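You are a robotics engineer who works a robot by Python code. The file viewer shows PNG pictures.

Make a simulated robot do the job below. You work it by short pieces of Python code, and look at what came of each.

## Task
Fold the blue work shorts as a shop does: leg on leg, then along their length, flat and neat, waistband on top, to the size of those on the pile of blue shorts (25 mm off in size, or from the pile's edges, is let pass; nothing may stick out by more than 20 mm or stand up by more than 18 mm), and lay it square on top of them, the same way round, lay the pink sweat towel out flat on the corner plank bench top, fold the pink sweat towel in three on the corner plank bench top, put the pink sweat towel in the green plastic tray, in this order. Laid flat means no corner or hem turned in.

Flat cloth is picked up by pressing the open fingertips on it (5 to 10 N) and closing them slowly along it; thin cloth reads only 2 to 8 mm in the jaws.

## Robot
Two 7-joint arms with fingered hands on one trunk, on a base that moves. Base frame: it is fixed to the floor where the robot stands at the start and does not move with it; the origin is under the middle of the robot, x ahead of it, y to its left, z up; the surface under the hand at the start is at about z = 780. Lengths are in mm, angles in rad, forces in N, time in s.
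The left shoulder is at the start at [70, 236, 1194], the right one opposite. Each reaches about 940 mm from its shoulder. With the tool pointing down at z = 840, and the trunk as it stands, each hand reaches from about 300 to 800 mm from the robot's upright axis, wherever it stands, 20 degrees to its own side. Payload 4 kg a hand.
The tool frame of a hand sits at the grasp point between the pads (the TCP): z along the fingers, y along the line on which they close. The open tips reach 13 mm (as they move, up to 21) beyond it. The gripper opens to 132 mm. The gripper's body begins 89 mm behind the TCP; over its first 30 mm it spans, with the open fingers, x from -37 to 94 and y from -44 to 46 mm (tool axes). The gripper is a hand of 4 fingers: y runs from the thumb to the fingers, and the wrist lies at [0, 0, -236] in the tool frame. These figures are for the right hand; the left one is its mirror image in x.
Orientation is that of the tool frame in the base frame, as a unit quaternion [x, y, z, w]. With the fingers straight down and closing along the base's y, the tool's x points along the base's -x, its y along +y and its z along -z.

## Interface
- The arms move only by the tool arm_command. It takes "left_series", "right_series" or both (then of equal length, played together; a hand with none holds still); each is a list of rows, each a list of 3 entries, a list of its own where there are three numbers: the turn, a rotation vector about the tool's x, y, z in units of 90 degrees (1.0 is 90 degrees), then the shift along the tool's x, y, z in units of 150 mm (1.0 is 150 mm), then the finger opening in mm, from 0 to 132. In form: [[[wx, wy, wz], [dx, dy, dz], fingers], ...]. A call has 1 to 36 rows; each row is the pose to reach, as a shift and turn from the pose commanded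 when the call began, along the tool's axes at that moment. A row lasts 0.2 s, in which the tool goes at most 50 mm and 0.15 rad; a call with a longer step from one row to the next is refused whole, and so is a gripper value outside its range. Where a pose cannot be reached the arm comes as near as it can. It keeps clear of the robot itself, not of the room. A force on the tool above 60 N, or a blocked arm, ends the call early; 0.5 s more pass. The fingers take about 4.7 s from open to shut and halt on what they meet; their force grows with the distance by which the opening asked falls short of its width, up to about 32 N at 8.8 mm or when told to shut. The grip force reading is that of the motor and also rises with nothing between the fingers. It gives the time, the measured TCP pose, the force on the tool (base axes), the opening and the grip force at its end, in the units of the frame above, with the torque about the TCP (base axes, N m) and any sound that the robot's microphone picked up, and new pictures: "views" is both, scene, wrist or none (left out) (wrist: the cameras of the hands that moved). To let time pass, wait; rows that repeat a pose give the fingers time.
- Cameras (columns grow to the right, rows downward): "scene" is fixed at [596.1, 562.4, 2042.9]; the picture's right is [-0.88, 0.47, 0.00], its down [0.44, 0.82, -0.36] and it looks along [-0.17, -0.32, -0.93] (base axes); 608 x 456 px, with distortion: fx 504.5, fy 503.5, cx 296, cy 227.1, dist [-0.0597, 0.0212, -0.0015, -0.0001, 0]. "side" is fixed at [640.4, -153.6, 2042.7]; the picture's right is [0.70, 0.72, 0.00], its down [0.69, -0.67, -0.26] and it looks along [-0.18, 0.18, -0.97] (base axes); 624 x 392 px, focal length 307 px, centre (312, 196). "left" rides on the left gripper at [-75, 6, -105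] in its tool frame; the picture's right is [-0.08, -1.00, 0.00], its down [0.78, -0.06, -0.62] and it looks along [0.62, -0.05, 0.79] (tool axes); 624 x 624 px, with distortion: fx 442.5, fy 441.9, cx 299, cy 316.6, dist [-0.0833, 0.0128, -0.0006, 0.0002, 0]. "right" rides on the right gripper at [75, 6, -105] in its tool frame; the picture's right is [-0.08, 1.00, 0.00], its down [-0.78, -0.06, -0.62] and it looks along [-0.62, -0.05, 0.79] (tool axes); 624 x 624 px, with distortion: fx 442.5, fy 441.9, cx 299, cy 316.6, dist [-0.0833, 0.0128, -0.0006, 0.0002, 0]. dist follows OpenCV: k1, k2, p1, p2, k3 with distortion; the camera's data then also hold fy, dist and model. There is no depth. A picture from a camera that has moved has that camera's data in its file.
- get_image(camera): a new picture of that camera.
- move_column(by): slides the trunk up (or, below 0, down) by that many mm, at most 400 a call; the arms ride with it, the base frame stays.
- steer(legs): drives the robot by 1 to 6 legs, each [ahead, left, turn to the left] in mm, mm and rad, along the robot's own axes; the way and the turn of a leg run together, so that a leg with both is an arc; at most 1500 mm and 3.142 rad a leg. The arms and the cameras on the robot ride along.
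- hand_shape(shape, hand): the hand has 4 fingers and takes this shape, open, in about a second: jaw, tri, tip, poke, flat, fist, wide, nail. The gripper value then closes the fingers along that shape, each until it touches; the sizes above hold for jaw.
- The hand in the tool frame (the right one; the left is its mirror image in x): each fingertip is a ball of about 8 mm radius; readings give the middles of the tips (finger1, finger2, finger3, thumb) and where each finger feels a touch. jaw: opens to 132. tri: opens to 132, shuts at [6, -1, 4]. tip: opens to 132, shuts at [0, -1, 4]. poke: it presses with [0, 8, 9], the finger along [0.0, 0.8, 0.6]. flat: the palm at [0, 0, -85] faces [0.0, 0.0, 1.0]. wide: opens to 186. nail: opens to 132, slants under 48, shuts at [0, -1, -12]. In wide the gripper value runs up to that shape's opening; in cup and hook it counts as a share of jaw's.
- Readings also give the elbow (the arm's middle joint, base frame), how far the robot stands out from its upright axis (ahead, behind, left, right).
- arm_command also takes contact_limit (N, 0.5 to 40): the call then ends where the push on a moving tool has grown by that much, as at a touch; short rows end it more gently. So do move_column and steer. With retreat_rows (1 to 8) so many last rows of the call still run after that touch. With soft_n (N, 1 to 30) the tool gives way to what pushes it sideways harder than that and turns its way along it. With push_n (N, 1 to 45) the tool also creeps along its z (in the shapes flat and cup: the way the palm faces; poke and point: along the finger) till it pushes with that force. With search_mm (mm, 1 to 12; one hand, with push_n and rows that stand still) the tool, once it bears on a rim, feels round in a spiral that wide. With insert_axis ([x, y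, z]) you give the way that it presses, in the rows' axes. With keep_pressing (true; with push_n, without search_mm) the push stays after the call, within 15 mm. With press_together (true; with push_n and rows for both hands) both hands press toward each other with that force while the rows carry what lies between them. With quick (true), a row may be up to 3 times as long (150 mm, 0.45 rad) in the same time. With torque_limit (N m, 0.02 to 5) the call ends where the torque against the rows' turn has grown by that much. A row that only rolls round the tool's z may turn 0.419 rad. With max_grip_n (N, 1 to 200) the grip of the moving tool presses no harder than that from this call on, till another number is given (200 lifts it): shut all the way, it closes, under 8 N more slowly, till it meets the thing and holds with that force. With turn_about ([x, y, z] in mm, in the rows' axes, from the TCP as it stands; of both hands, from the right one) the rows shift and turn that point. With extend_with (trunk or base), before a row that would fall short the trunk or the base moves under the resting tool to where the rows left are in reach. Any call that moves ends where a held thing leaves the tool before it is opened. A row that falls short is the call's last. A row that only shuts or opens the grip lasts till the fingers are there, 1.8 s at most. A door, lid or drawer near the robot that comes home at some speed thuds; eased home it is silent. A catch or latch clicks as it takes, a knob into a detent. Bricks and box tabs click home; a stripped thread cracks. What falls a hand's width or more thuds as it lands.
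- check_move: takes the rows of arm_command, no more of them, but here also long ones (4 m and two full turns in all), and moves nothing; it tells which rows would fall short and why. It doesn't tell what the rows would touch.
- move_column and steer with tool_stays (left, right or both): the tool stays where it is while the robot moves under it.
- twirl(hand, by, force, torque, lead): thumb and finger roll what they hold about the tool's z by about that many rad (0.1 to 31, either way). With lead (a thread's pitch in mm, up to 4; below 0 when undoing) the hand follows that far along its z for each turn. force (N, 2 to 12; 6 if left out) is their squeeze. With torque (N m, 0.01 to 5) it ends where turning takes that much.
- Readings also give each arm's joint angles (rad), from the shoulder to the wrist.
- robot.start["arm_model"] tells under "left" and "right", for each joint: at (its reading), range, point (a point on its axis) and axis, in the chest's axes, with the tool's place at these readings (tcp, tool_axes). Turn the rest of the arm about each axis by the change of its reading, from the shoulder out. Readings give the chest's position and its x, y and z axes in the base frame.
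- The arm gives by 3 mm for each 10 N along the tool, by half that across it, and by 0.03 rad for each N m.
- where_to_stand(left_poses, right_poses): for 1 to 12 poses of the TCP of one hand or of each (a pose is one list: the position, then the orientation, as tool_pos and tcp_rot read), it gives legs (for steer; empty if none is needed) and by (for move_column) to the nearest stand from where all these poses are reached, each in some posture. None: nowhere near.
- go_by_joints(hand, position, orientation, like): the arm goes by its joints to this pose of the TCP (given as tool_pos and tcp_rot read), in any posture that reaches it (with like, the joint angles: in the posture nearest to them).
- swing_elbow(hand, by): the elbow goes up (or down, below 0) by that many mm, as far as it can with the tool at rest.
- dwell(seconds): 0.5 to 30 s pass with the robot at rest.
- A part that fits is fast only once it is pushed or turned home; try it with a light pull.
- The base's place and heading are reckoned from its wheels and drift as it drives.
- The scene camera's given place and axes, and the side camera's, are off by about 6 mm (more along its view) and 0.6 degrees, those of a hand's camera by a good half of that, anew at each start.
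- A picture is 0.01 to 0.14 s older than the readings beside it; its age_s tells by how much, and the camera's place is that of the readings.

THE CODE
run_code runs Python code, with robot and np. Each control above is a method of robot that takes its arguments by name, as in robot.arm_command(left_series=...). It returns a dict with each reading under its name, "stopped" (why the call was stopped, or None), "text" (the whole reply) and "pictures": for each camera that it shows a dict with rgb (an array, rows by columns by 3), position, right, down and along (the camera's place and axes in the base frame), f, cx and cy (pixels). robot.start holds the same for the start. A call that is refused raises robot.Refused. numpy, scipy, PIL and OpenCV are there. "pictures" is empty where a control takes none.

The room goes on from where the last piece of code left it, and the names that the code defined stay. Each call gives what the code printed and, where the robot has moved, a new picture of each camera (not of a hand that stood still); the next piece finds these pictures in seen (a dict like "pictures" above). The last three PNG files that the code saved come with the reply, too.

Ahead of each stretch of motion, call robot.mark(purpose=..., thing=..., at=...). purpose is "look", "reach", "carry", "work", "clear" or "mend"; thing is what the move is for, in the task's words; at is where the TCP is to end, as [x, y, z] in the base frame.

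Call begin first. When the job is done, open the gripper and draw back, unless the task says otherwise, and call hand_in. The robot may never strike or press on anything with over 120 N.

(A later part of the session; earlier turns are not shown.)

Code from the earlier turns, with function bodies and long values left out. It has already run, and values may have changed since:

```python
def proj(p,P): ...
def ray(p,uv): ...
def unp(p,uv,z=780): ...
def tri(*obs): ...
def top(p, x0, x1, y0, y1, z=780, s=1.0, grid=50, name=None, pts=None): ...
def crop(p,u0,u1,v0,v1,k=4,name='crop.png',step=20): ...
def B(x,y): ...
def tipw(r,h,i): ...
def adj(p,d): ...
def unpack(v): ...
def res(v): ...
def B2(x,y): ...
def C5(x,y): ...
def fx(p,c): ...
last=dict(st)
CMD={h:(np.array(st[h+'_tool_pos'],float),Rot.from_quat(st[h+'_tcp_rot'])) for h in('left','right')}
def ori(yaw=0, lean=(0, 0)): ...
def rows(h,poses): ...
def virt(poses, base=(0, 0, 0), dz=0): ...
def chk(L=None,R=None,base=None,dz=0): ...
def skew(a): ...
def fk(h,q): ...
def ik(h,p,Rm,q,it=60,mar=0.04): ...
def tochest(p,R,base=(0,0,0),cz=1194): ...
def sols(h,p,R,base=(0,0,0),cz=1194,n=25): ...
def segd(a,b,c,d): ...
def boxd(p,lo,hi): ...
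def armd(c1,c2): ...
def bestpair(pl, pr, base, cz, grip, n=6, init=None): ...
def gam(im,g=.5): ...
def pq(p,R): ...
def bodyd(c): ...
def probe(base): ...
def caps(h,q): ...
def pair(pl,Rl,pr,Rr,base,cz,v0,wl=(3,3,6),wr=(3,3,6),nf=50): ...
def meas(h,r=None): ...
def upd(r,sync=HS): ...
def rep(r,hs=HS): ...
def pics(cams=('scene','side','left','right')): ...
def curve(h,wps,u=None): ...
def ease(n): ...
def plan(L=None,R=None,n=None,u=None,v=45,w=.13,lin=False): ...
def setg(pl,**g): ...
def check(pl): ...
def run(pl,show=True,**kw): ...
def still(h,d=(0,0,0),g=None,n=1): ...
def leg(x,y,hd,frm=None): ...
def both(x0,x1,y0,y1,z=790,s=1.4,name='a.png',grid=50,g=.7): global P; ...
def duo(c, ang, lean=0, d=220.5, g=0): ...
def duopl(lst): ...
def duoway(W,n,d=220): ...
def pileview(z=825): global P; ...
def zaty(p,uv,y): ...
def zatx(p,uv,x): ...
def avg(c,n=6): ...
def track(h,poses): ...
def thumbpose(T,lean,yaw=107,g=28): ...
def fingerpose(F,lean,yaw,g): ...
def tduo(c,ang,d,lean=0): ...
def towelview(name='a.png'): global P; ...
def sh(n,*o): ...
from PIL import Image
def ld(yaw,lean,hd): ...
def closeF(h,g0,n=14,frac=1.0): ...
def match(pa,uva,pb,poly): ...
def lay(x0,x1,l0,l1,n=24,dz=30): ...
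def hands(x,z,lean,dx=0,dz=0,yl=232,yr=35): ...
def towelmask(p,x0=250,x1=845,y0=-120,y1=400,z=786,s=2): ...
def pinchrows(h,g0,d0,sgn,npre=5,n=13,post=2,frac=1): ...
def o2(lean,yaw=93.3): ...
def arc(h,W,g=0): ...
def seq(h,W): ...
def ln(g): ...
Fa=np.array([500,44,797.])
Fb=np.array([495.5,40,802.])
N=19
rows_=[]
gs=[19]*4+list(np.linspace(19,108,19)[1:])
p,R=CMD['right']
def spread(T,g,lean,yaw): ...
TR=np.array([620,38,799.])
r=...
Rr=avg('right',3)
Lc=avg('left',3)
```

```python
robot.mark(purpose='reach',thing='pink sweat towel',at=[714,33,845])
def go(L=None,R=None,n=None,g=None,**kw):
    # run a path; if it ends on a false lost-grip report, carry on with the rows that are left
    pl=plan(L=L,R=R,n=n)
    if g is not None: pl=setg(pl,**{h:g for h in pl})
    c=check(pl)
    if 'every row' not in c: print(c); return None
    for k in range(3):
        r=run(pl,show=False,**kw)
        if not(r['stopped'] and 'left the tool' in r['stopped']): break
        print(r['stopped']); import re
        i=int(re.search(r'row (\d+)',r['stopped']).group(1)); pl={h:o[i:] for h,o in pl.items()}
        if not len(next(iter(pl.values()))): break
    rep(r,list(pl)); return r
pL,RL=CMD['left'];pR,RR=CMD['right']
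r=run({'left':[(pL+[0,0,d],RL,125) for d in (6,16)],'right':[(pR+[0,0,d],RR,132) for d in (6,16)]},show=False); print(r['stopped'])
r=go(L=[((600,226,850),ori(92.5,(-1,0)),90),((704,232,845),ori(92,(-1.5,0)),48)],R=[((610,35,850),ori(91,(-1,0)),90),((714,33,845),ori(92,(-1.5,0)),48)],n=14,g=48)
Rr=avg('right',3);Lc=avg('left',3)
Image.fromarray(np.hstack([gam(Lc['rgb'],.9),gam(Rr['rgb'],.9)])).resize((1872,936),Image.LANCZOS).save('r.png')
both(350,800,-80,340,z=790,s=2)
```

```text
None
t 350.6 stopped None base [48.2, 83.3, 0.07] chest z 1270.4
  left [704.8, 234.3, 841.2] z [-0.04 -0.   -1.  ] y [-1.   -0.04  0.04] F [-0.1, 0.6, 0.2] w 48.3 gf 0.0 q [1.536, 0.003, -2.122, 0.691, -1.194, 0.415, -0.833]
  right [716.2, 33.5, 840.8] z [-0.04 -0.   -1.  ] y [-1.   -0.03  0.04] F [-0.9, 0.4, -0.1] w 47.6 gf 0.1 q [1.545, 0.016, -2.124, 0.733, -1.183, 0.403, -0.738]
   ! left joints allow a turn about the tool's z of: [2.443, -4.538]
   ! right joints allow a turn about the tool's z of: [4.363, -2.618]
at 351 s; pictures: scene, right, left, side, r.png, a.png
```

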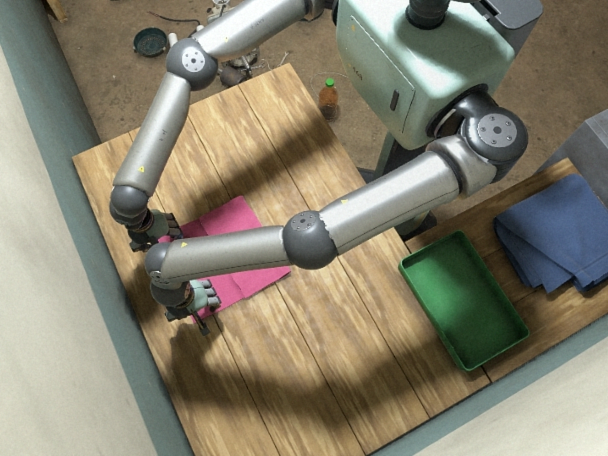

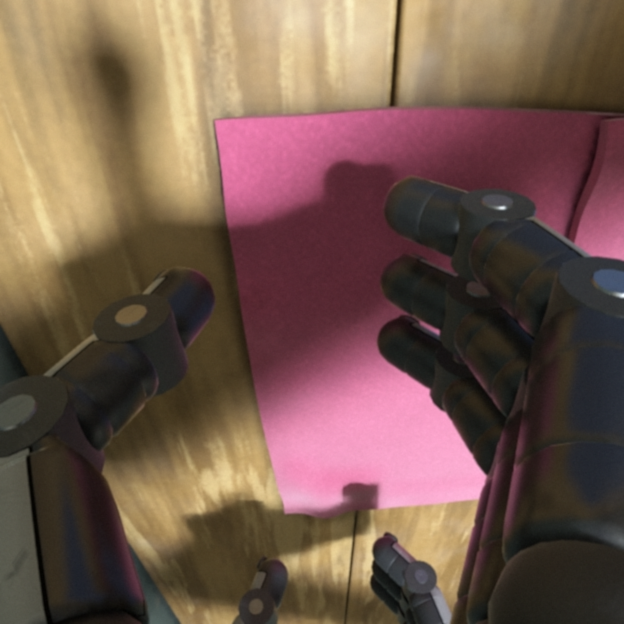

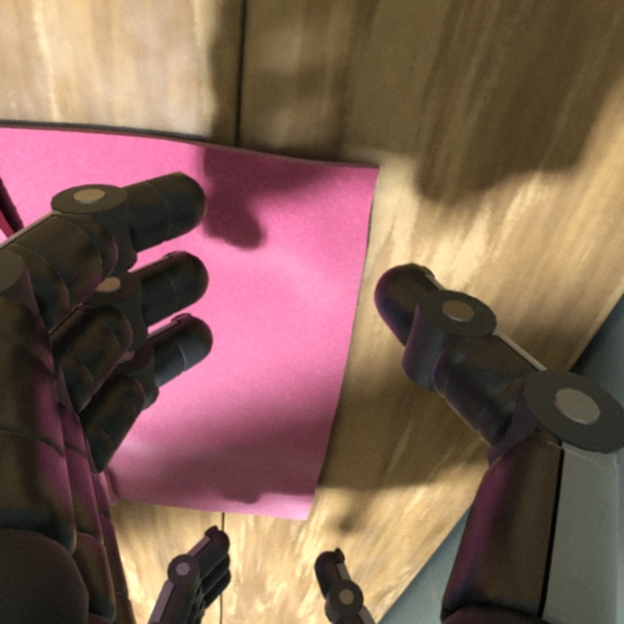

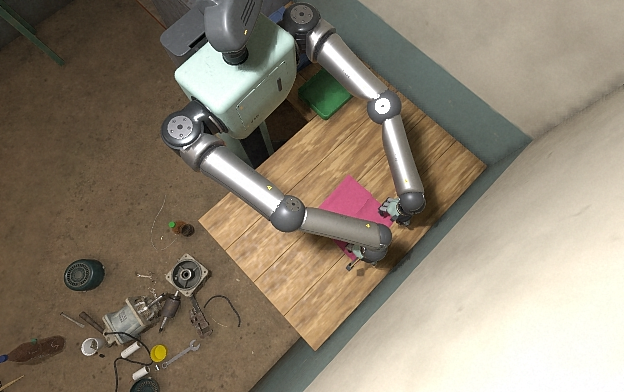

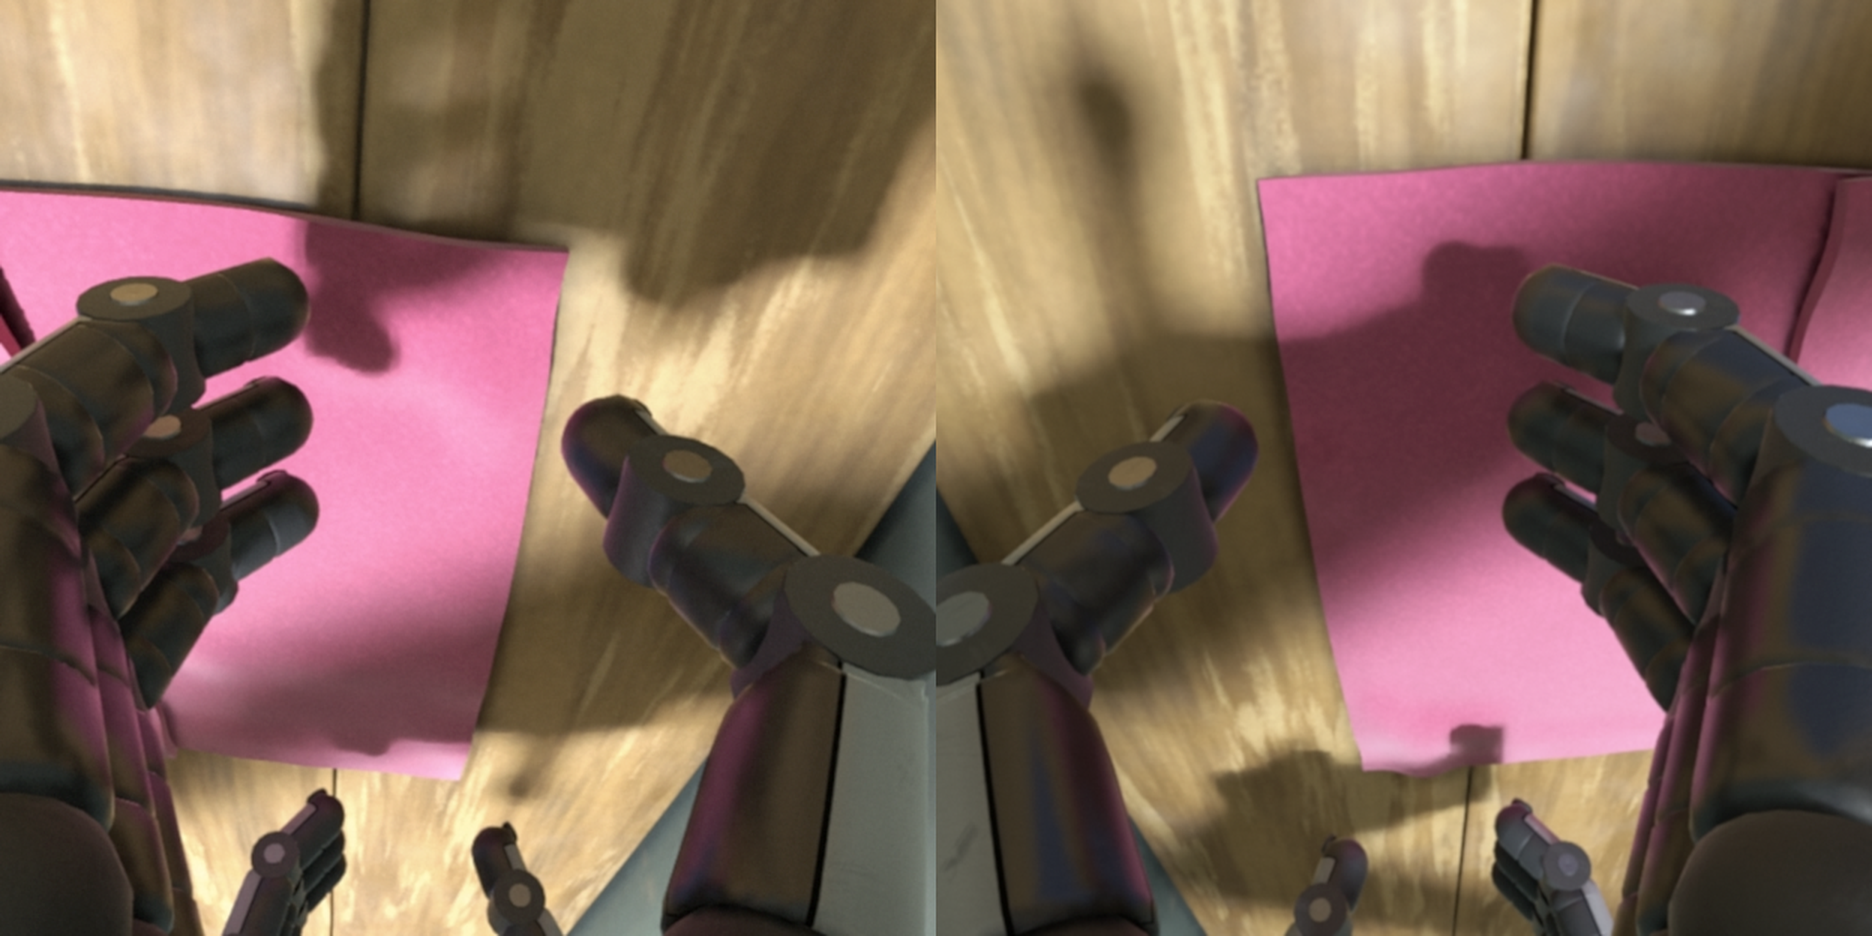

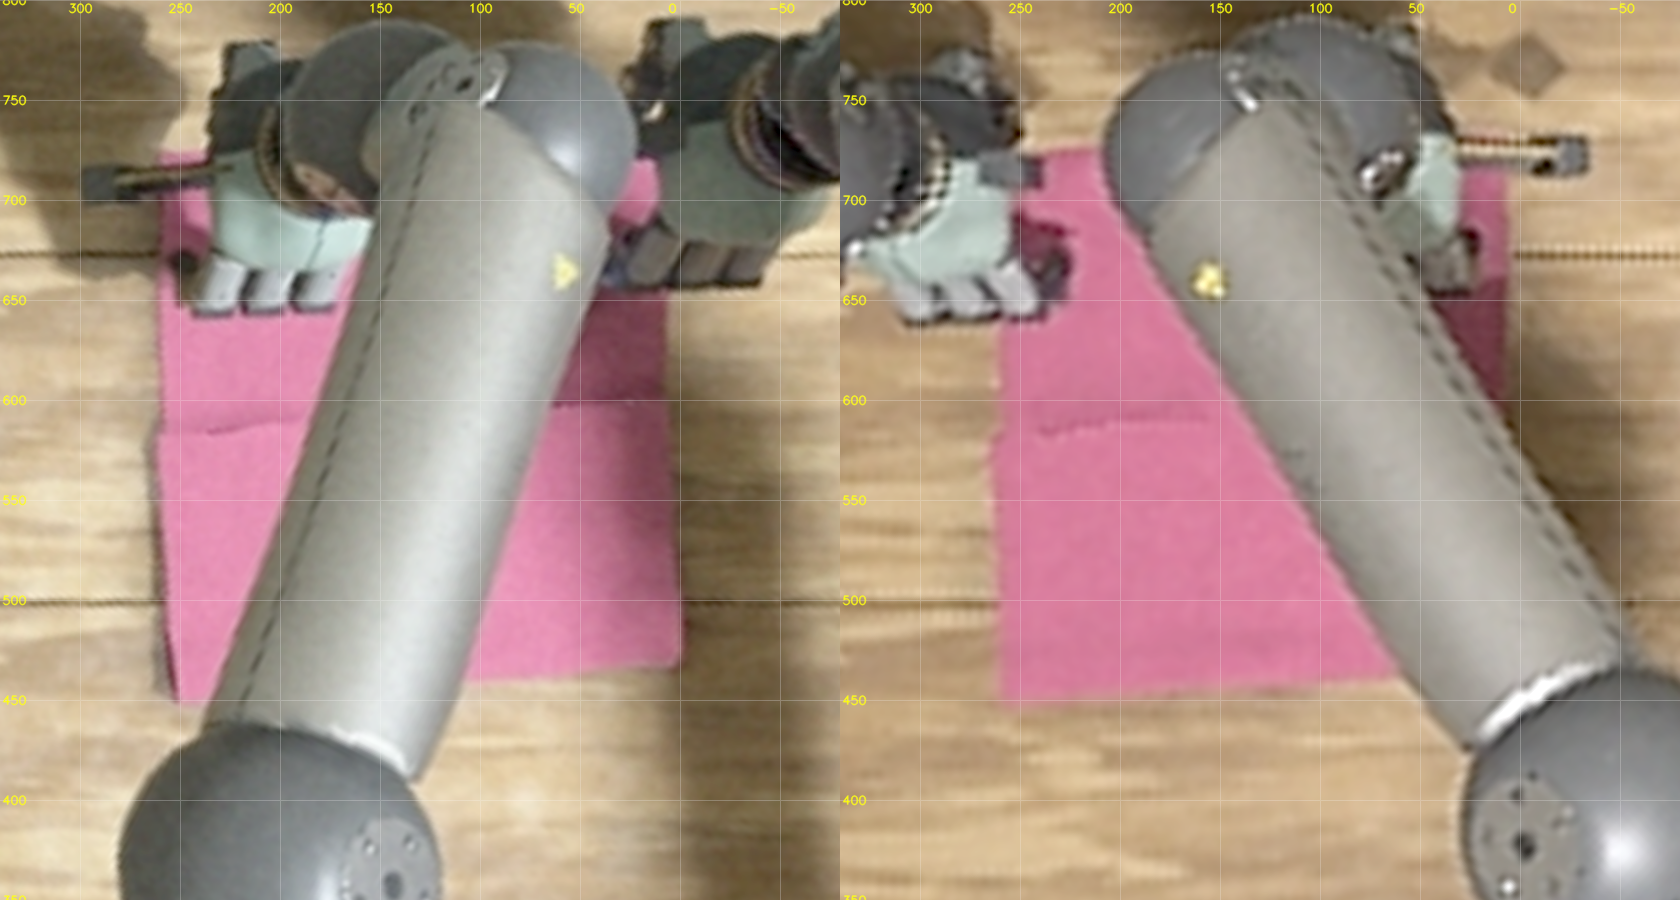

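```python
print('L far',unp(Lc,[(378,167),(369,230),(360,290),(340,400)],788)[:,:2].round(1).tolist(),'side',unp(Lc,[(200,147),(20,127)],788)[:,:2].round(1).tolist(),'flap',unp(Lc,[(5,200),(20,230)],791)[:,:2].round(1).tolist())
print('R far',unp(Rr,[(215,120),(225,200),(240,300),(260,410)],788)[:,:2].round(1).tolist(),'side',unp(Rr,[(400,107),(590,112)],788)[:,:2].round(1).tolist(),'flap',unp(Rr,[(603,120),(596,170),(575,230)],791)[:,:2].round(1).tolist())
```

```text
L far [[728.4, 257.9], [730.5, 233.0], [732.7, 204.7], [736.7, 134.2]] side [[665.0, 256.9], [599.6, 257.2]] flap [[588.3, 229.2], [591.1, 216.4]]
R far [[741.7, -4.0], [742.2, 25.0], [742.2, 71.6], [740.5, 145.5]] side [[678.6, -5.3], [609.6, -2.4]] flap [[605.8, -0.3], [602.0, 18.0], [602.1, 43.2]]
at 351 s; pictures: none, as the robot has not moved
```

```python
robot.mark(purpose='work',thing='pink sweat towel',at=[683,27,798])
tl=thumbpose((738,228,801),4.5,93,48); tr=thumbpose((748,27,801),4.5,91.5,48)
r=go(L=[tl],R=[tr],n=6)
print([tipw(last,h,i).round(1) for h in('left','right') for i in (1,3)])
if r and not r['stopped']:
    dl=np.array([738,228,798.])-tipw(last,'left',3); dr=np.array([749,27,798.])-tipw(last,'right',3); print(dl,dr)
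    r=run({'left':pinchrows('left',48,dl,1),'right':pinchrows('right',48,dr,1)},push_n=7,max_grip_n=12)
    print(last['left_fingertips'],last['right_fingertips'])
Rr=avg('right',3);Lc=avg('left',3)
Image.fromarray(np.hstack([gam(Lc['rgb'],.9),gam(Rr['rgb'],.9)])).resize((1872,936),Image.LANCZOS).save('r.png')
both(350,800,-80,340,z=790,s=2)
```

```text
t 353.0 stopped None base [48.2, 83.3, 0.07] chest z 1270.4
  left [706.6, 227.7, 803.9] z [-0.08 -0.   -1.  ] y [-1.   -0.05  0.08] F [-0.2, 0.9, 0.1] w 48.3 gf 0.1 q [1.417, -0.19, -2.452, 0.356, -1.093, 0.754, -0.815]
  right [718.4, 26.5, 802.7] z [-0.09 -0.01 -1.  ] y [-1.   -0.03  0.09] F [-0.6, 0.2, 0.0] w 47.9 gf 0.0 q [1.426, -0.148, -2.388, 0.398, -1.122, 0.693, -0.789]
   ! left joints allow a turn about the tool's z of: [2.443, -3.84]
   ! right joints allow a turn about the tool's z of: [3.84, -2.443]
[array([674.4, 226.3, 801.2]), array([739.8, 229.1, 798.6]), array([686.8,  25.5, 800.5]), array([752.3,  27.9, 796.3])]
[-1.84403475 -1.13909307 -0.55461274] [-3.25390253 -0.86812716  1.65149678]
t 357.5 stopped None base [48.2, 83.3, 0.07] chest z 1270.5
  left [679.1, 224.9, 797.5] z [-0.09 -0.01 -1.  ] y [-0.99 -0.06  0.09] F [0.1, 0.1, 7.7] w 8.2 gf 12.6 q [1.443, -0.03, -2.112, 0.628, -1.194, 0.403, -0.838]
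  right [690.6, 24.5, 797.5] z [-0.08 -0.01 -1.  ] y [-1.   -0.03  0.08] F [1.0, 0.3, 7.6] w 8.5 gf 11.6 q [1.463, 0.033, -2.101, 0.728, -1.176, 0.365, -0.747]
   ! left_mean force: [1.1, 0.09, 6.38]
   ! right_mean force: [1.19, 0.63, 7.44]
   ! left joints allow a turn about the tool's z of: [2.443, -4.189]
   ! right joints allow a turn about the tool's z of: [4.363, -2.618]
[[-23.2, 8.2, 2.6], [0.1, 11.9, 5.3], [23.1, 8.2, 3.8], [0.5, -8.9, 0.9]] [[23.1, 7.3, 3.8], [0.6, 11.9, 4.5], [-23.0, 8.5, 2.3], [-0.1, -8.8, 1.5]]
at 357 s; pictures: scene, right, left, side, r.png, a.png
```

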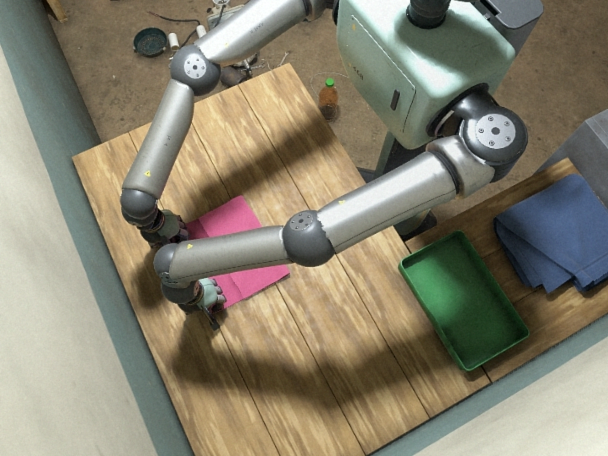

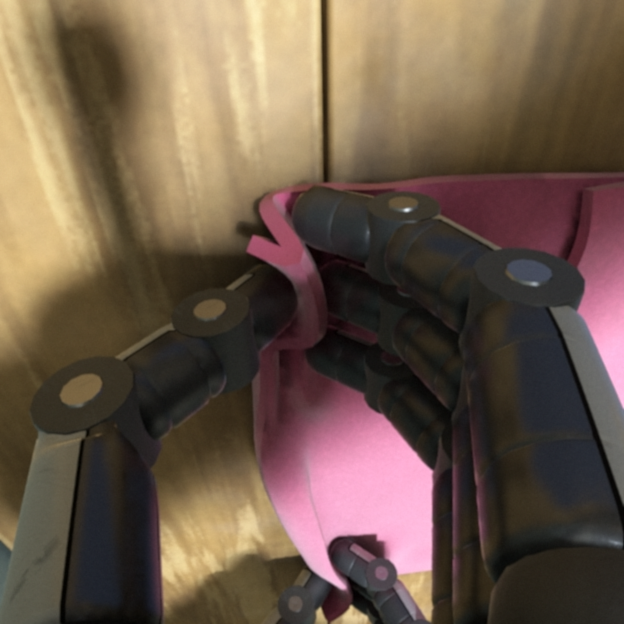

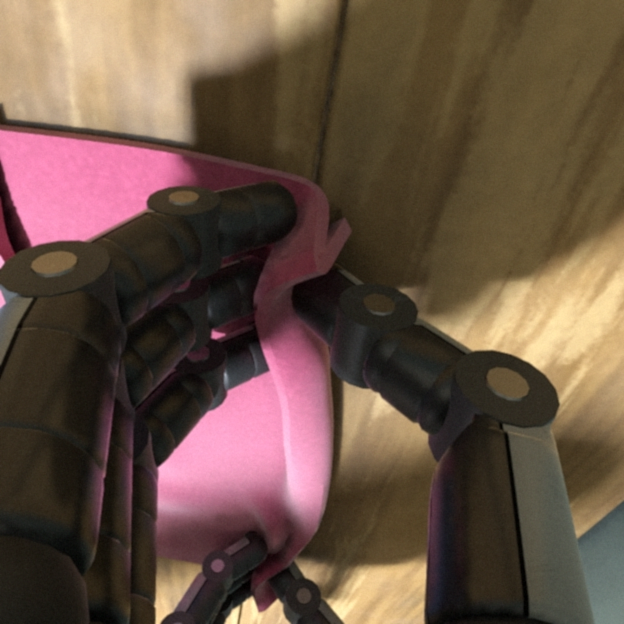

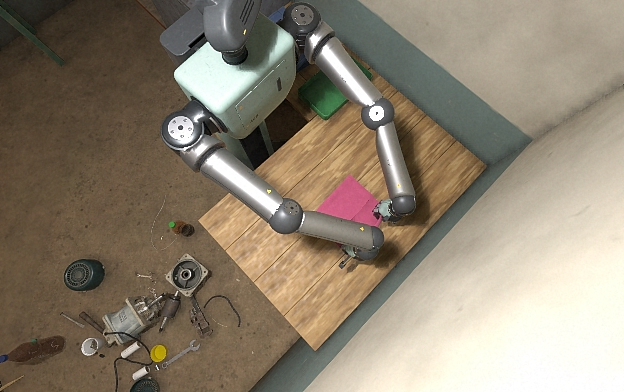

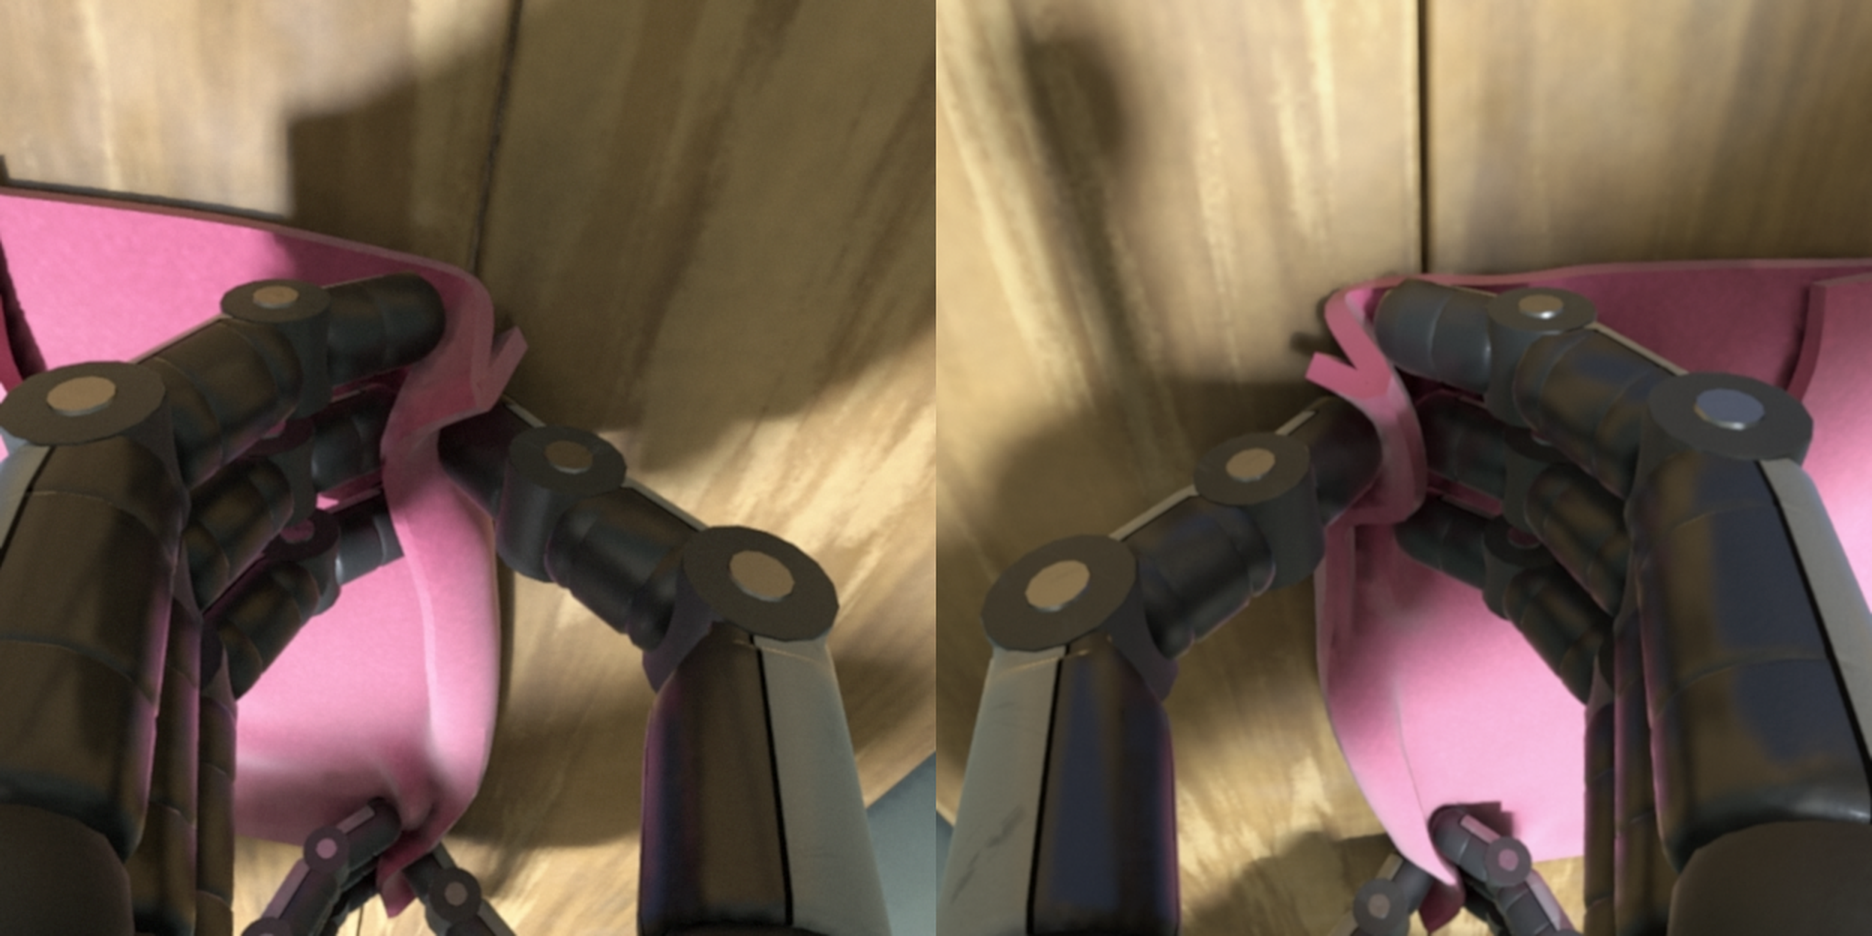

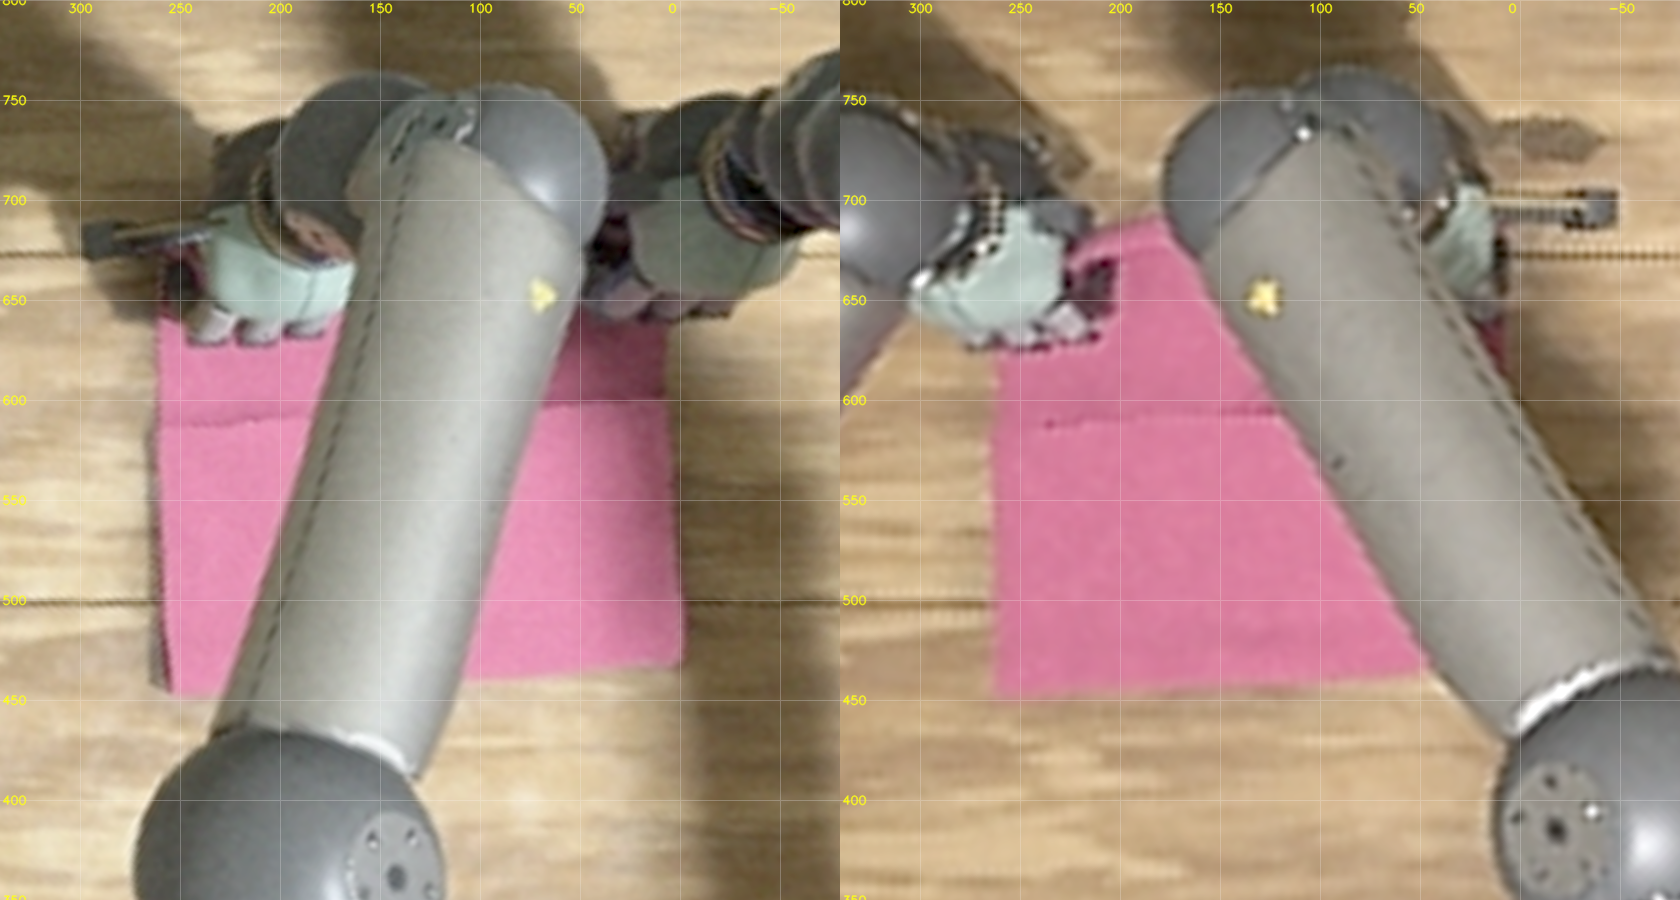

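```python
robot.mark(purpose='work',thing='pink sweat towel',at=[542,17,824])
A=np.radians(2.6); U=np.array([np.cos(A),np.sin(A),0]); V=np.array([-U[1],U[0],0])
def o2(lean,yaw=92.6): return ori(yaw,(lean*U[0],lean*U[1]))
W=[(-8,830,-3),(-40,861,2),(-85,868,9),(-124,848,16),(-147,824,20)]
WL=[(p+V*1.5*k/4,R,g) for k,(p,R,g) in enumerate(arc('left',W))]; WR=[(p+V*3.5*k/4,R,g) for k,(p,R,g) in enumerate(arc('right',W))]
pl=plan(L=WL,R=WR,n=18); print(check(pl))
r=run(pl)
Rr=avg('right',3);Lc=avg('left',3)
Image.fromarray(np.hstack([gam(Lc['rgb'],.9),gam(Rr['rgb'],.9)])).resize((1872,936),Image.LANCZOS).save('r.png')
both(350,800,-80,340,z=790,s=2)
```

```text
every row is in reach
t 362.3 stopped None base [48.2, 83.3, 0.07] chest z 1270.4
  left [532.4, 220.4, 819.1] z [ 0.34  0.02 -0.94] y [-0.94 -0.04 -0.34] F [-0.8, 0.1, -0.9] w 5.4 gf 12.3 q [1.501, 0.456, -2.0, 1.955, -1.107, -0.576, -0.155]
  right [541.7, 21.4, 821.8] z [ 0.33  0.01 -0.94] y [-0.94 -0.04 -0.33] F [-0.7, 0.5, 0.2] w 5.4 gf 12.0 q [1.525, 0.426, -2.019, 1.96, -1.136, -0.553, -0.047]
   ! left joints allow a turn about the tool's z of: [2.967, -3.316]
   ! right joints allow a turn about the tool's z of: [3.142, -3.142]
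at 362 s; pictures: scene, right, left, side, r.png, a.png
```

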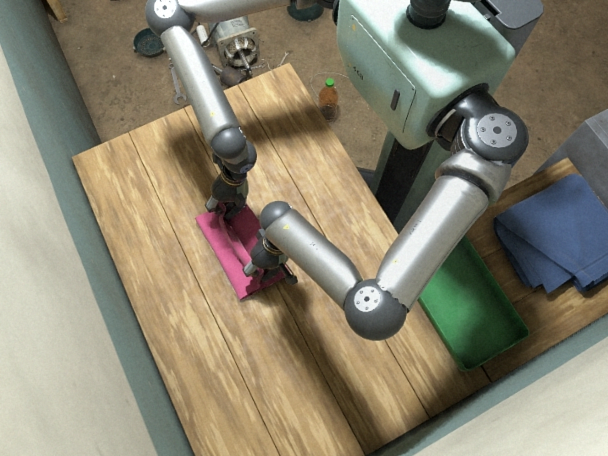

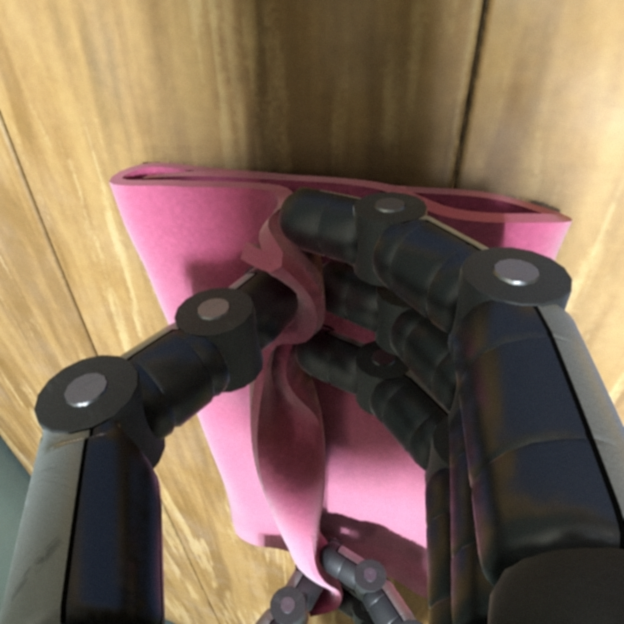

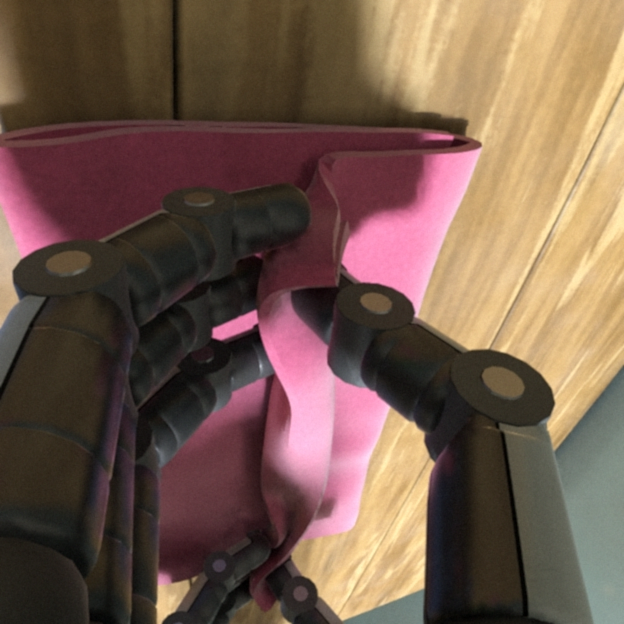

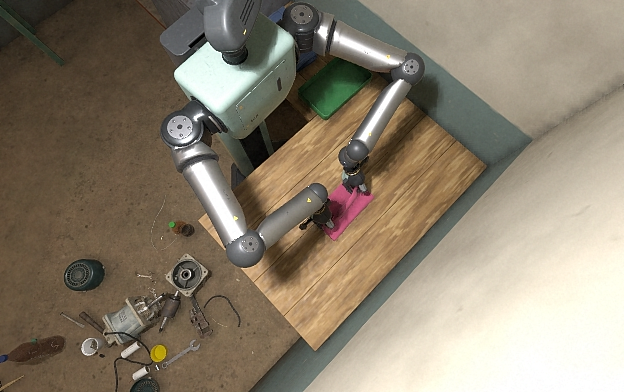

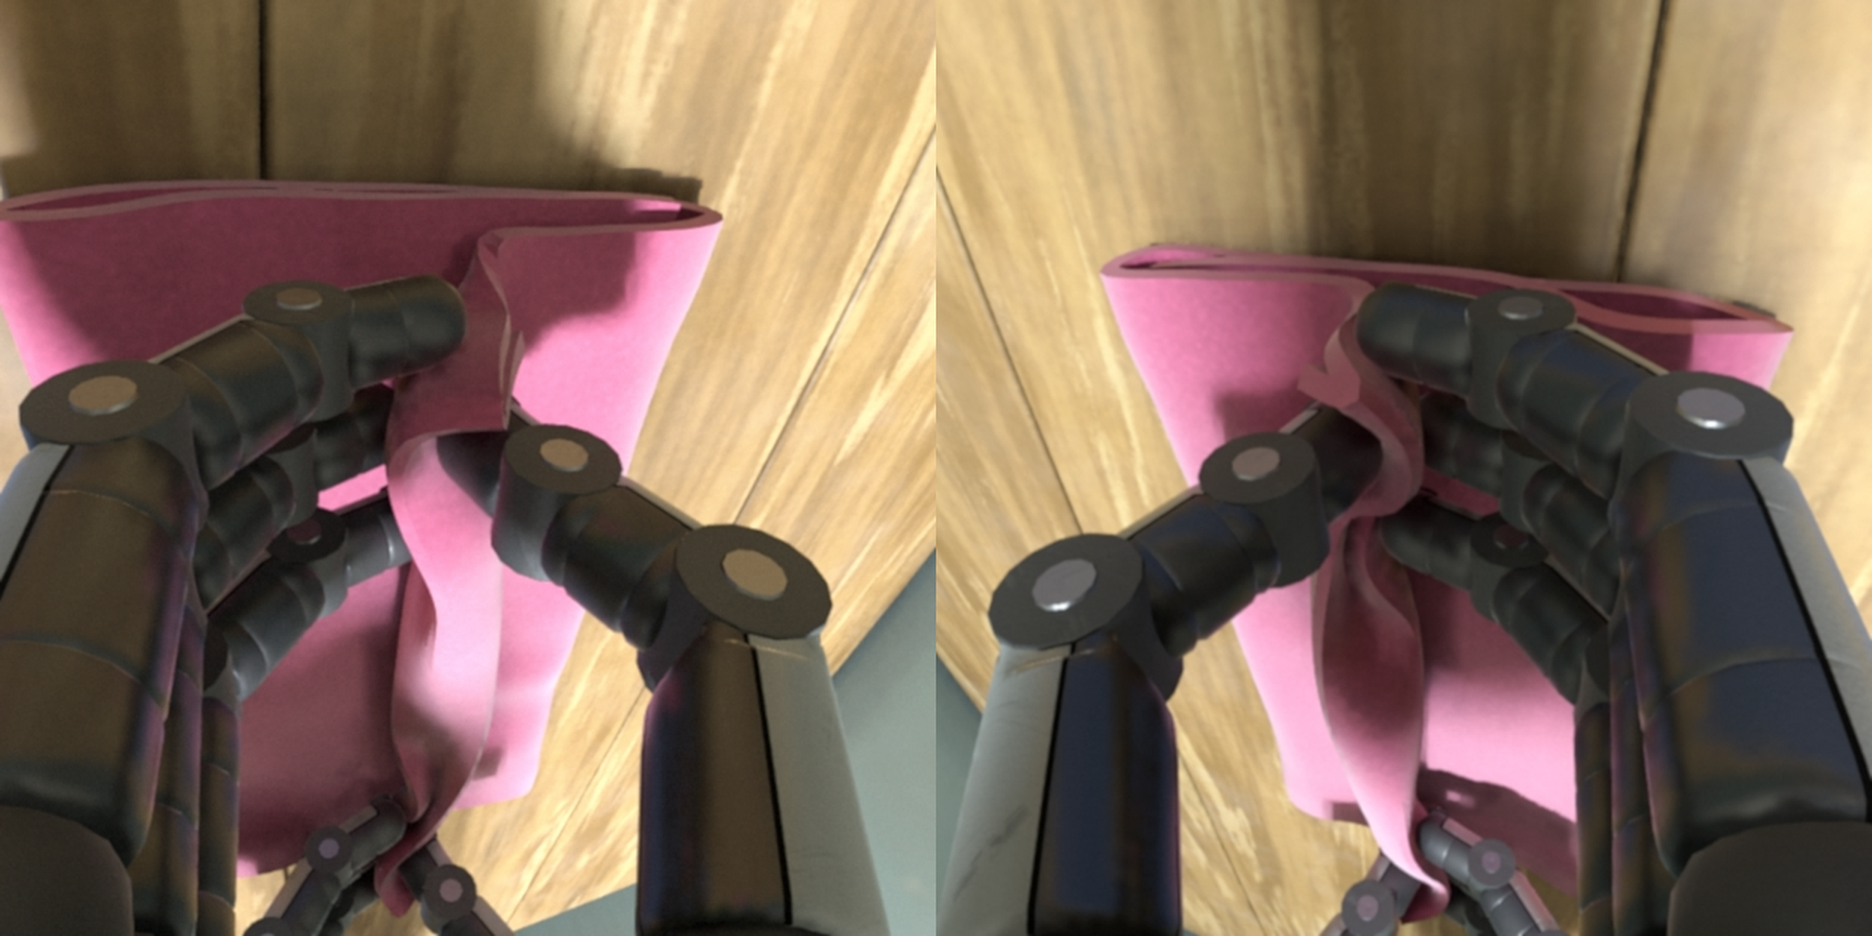

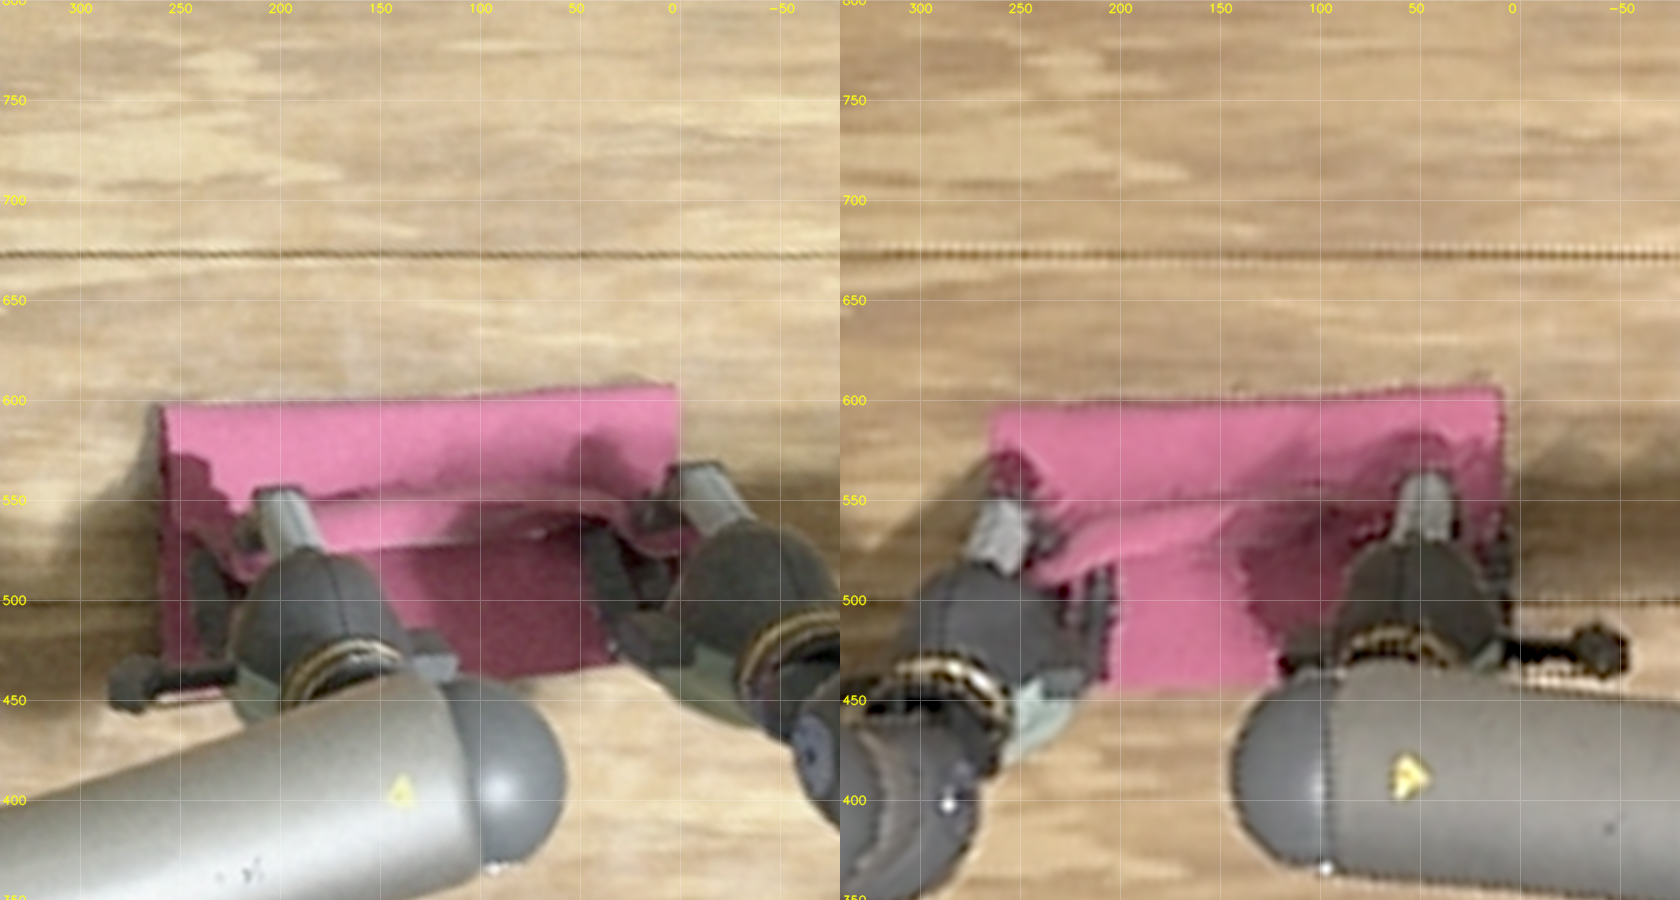

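```python
robot.mark(purpose='clear',thing='pink sweat towel',at=[480,19,850])
W=[(-4,823,20,0),(-7,823,20,8),(-9,823,20,14),(-13,822,19,20),(-21,821,17,26),(-31,819,14,32),(-42,817,11,38),(-53,816,8,44),(-63,816,6,50),(-69,822,5,56),(-68,836,4,62),(-62,852,3,68)]
r=run({'left':seq('left',W),'right':seq('right',W)})
Rr=avg('right',3);Lc=avg('left',3)
Image.fromarray(np.hstack([gam(Lc['rgb'],.9),gam(Rr['rgb'],.9)])).resize((1872,936),Image.LANCZOS).save('r.png')
both(350,700,-80,340,z=790,s=2)
```

```text
t 365.1 stopped None base [48.2, 83.3, 0.07] chest z 1270.4
  left [470.6, 217.0, 847.2] z [ 0.06  0.01 -1.  ] y [-1.   -0.05 -0.06] F [0.0, 0.8, -0.1] w 57.5 gf 0.1 q [1.543, 0.471, -1.904, 2.0, -1.26, -0.227, -0.091]
  right [479.8, 18.3, 850.0] z [ 0.05  0.   -1.  ] y [-1.   -0.05 -0.05] F [-0.9, 0.2, -0.1] w 52.0 gf 0.1 q [1.56, 0.459, -1.916, 2.009, -1.255, -0.204, -0.017]
   ! left joints allow a turn about the tool's z of: [3.142, -3.142]
   ! right joints allow a turn about the tool's z of: [2.967, -3.142]
at 365 s; pictures: scene, right, left, side, r.png, a.png
```

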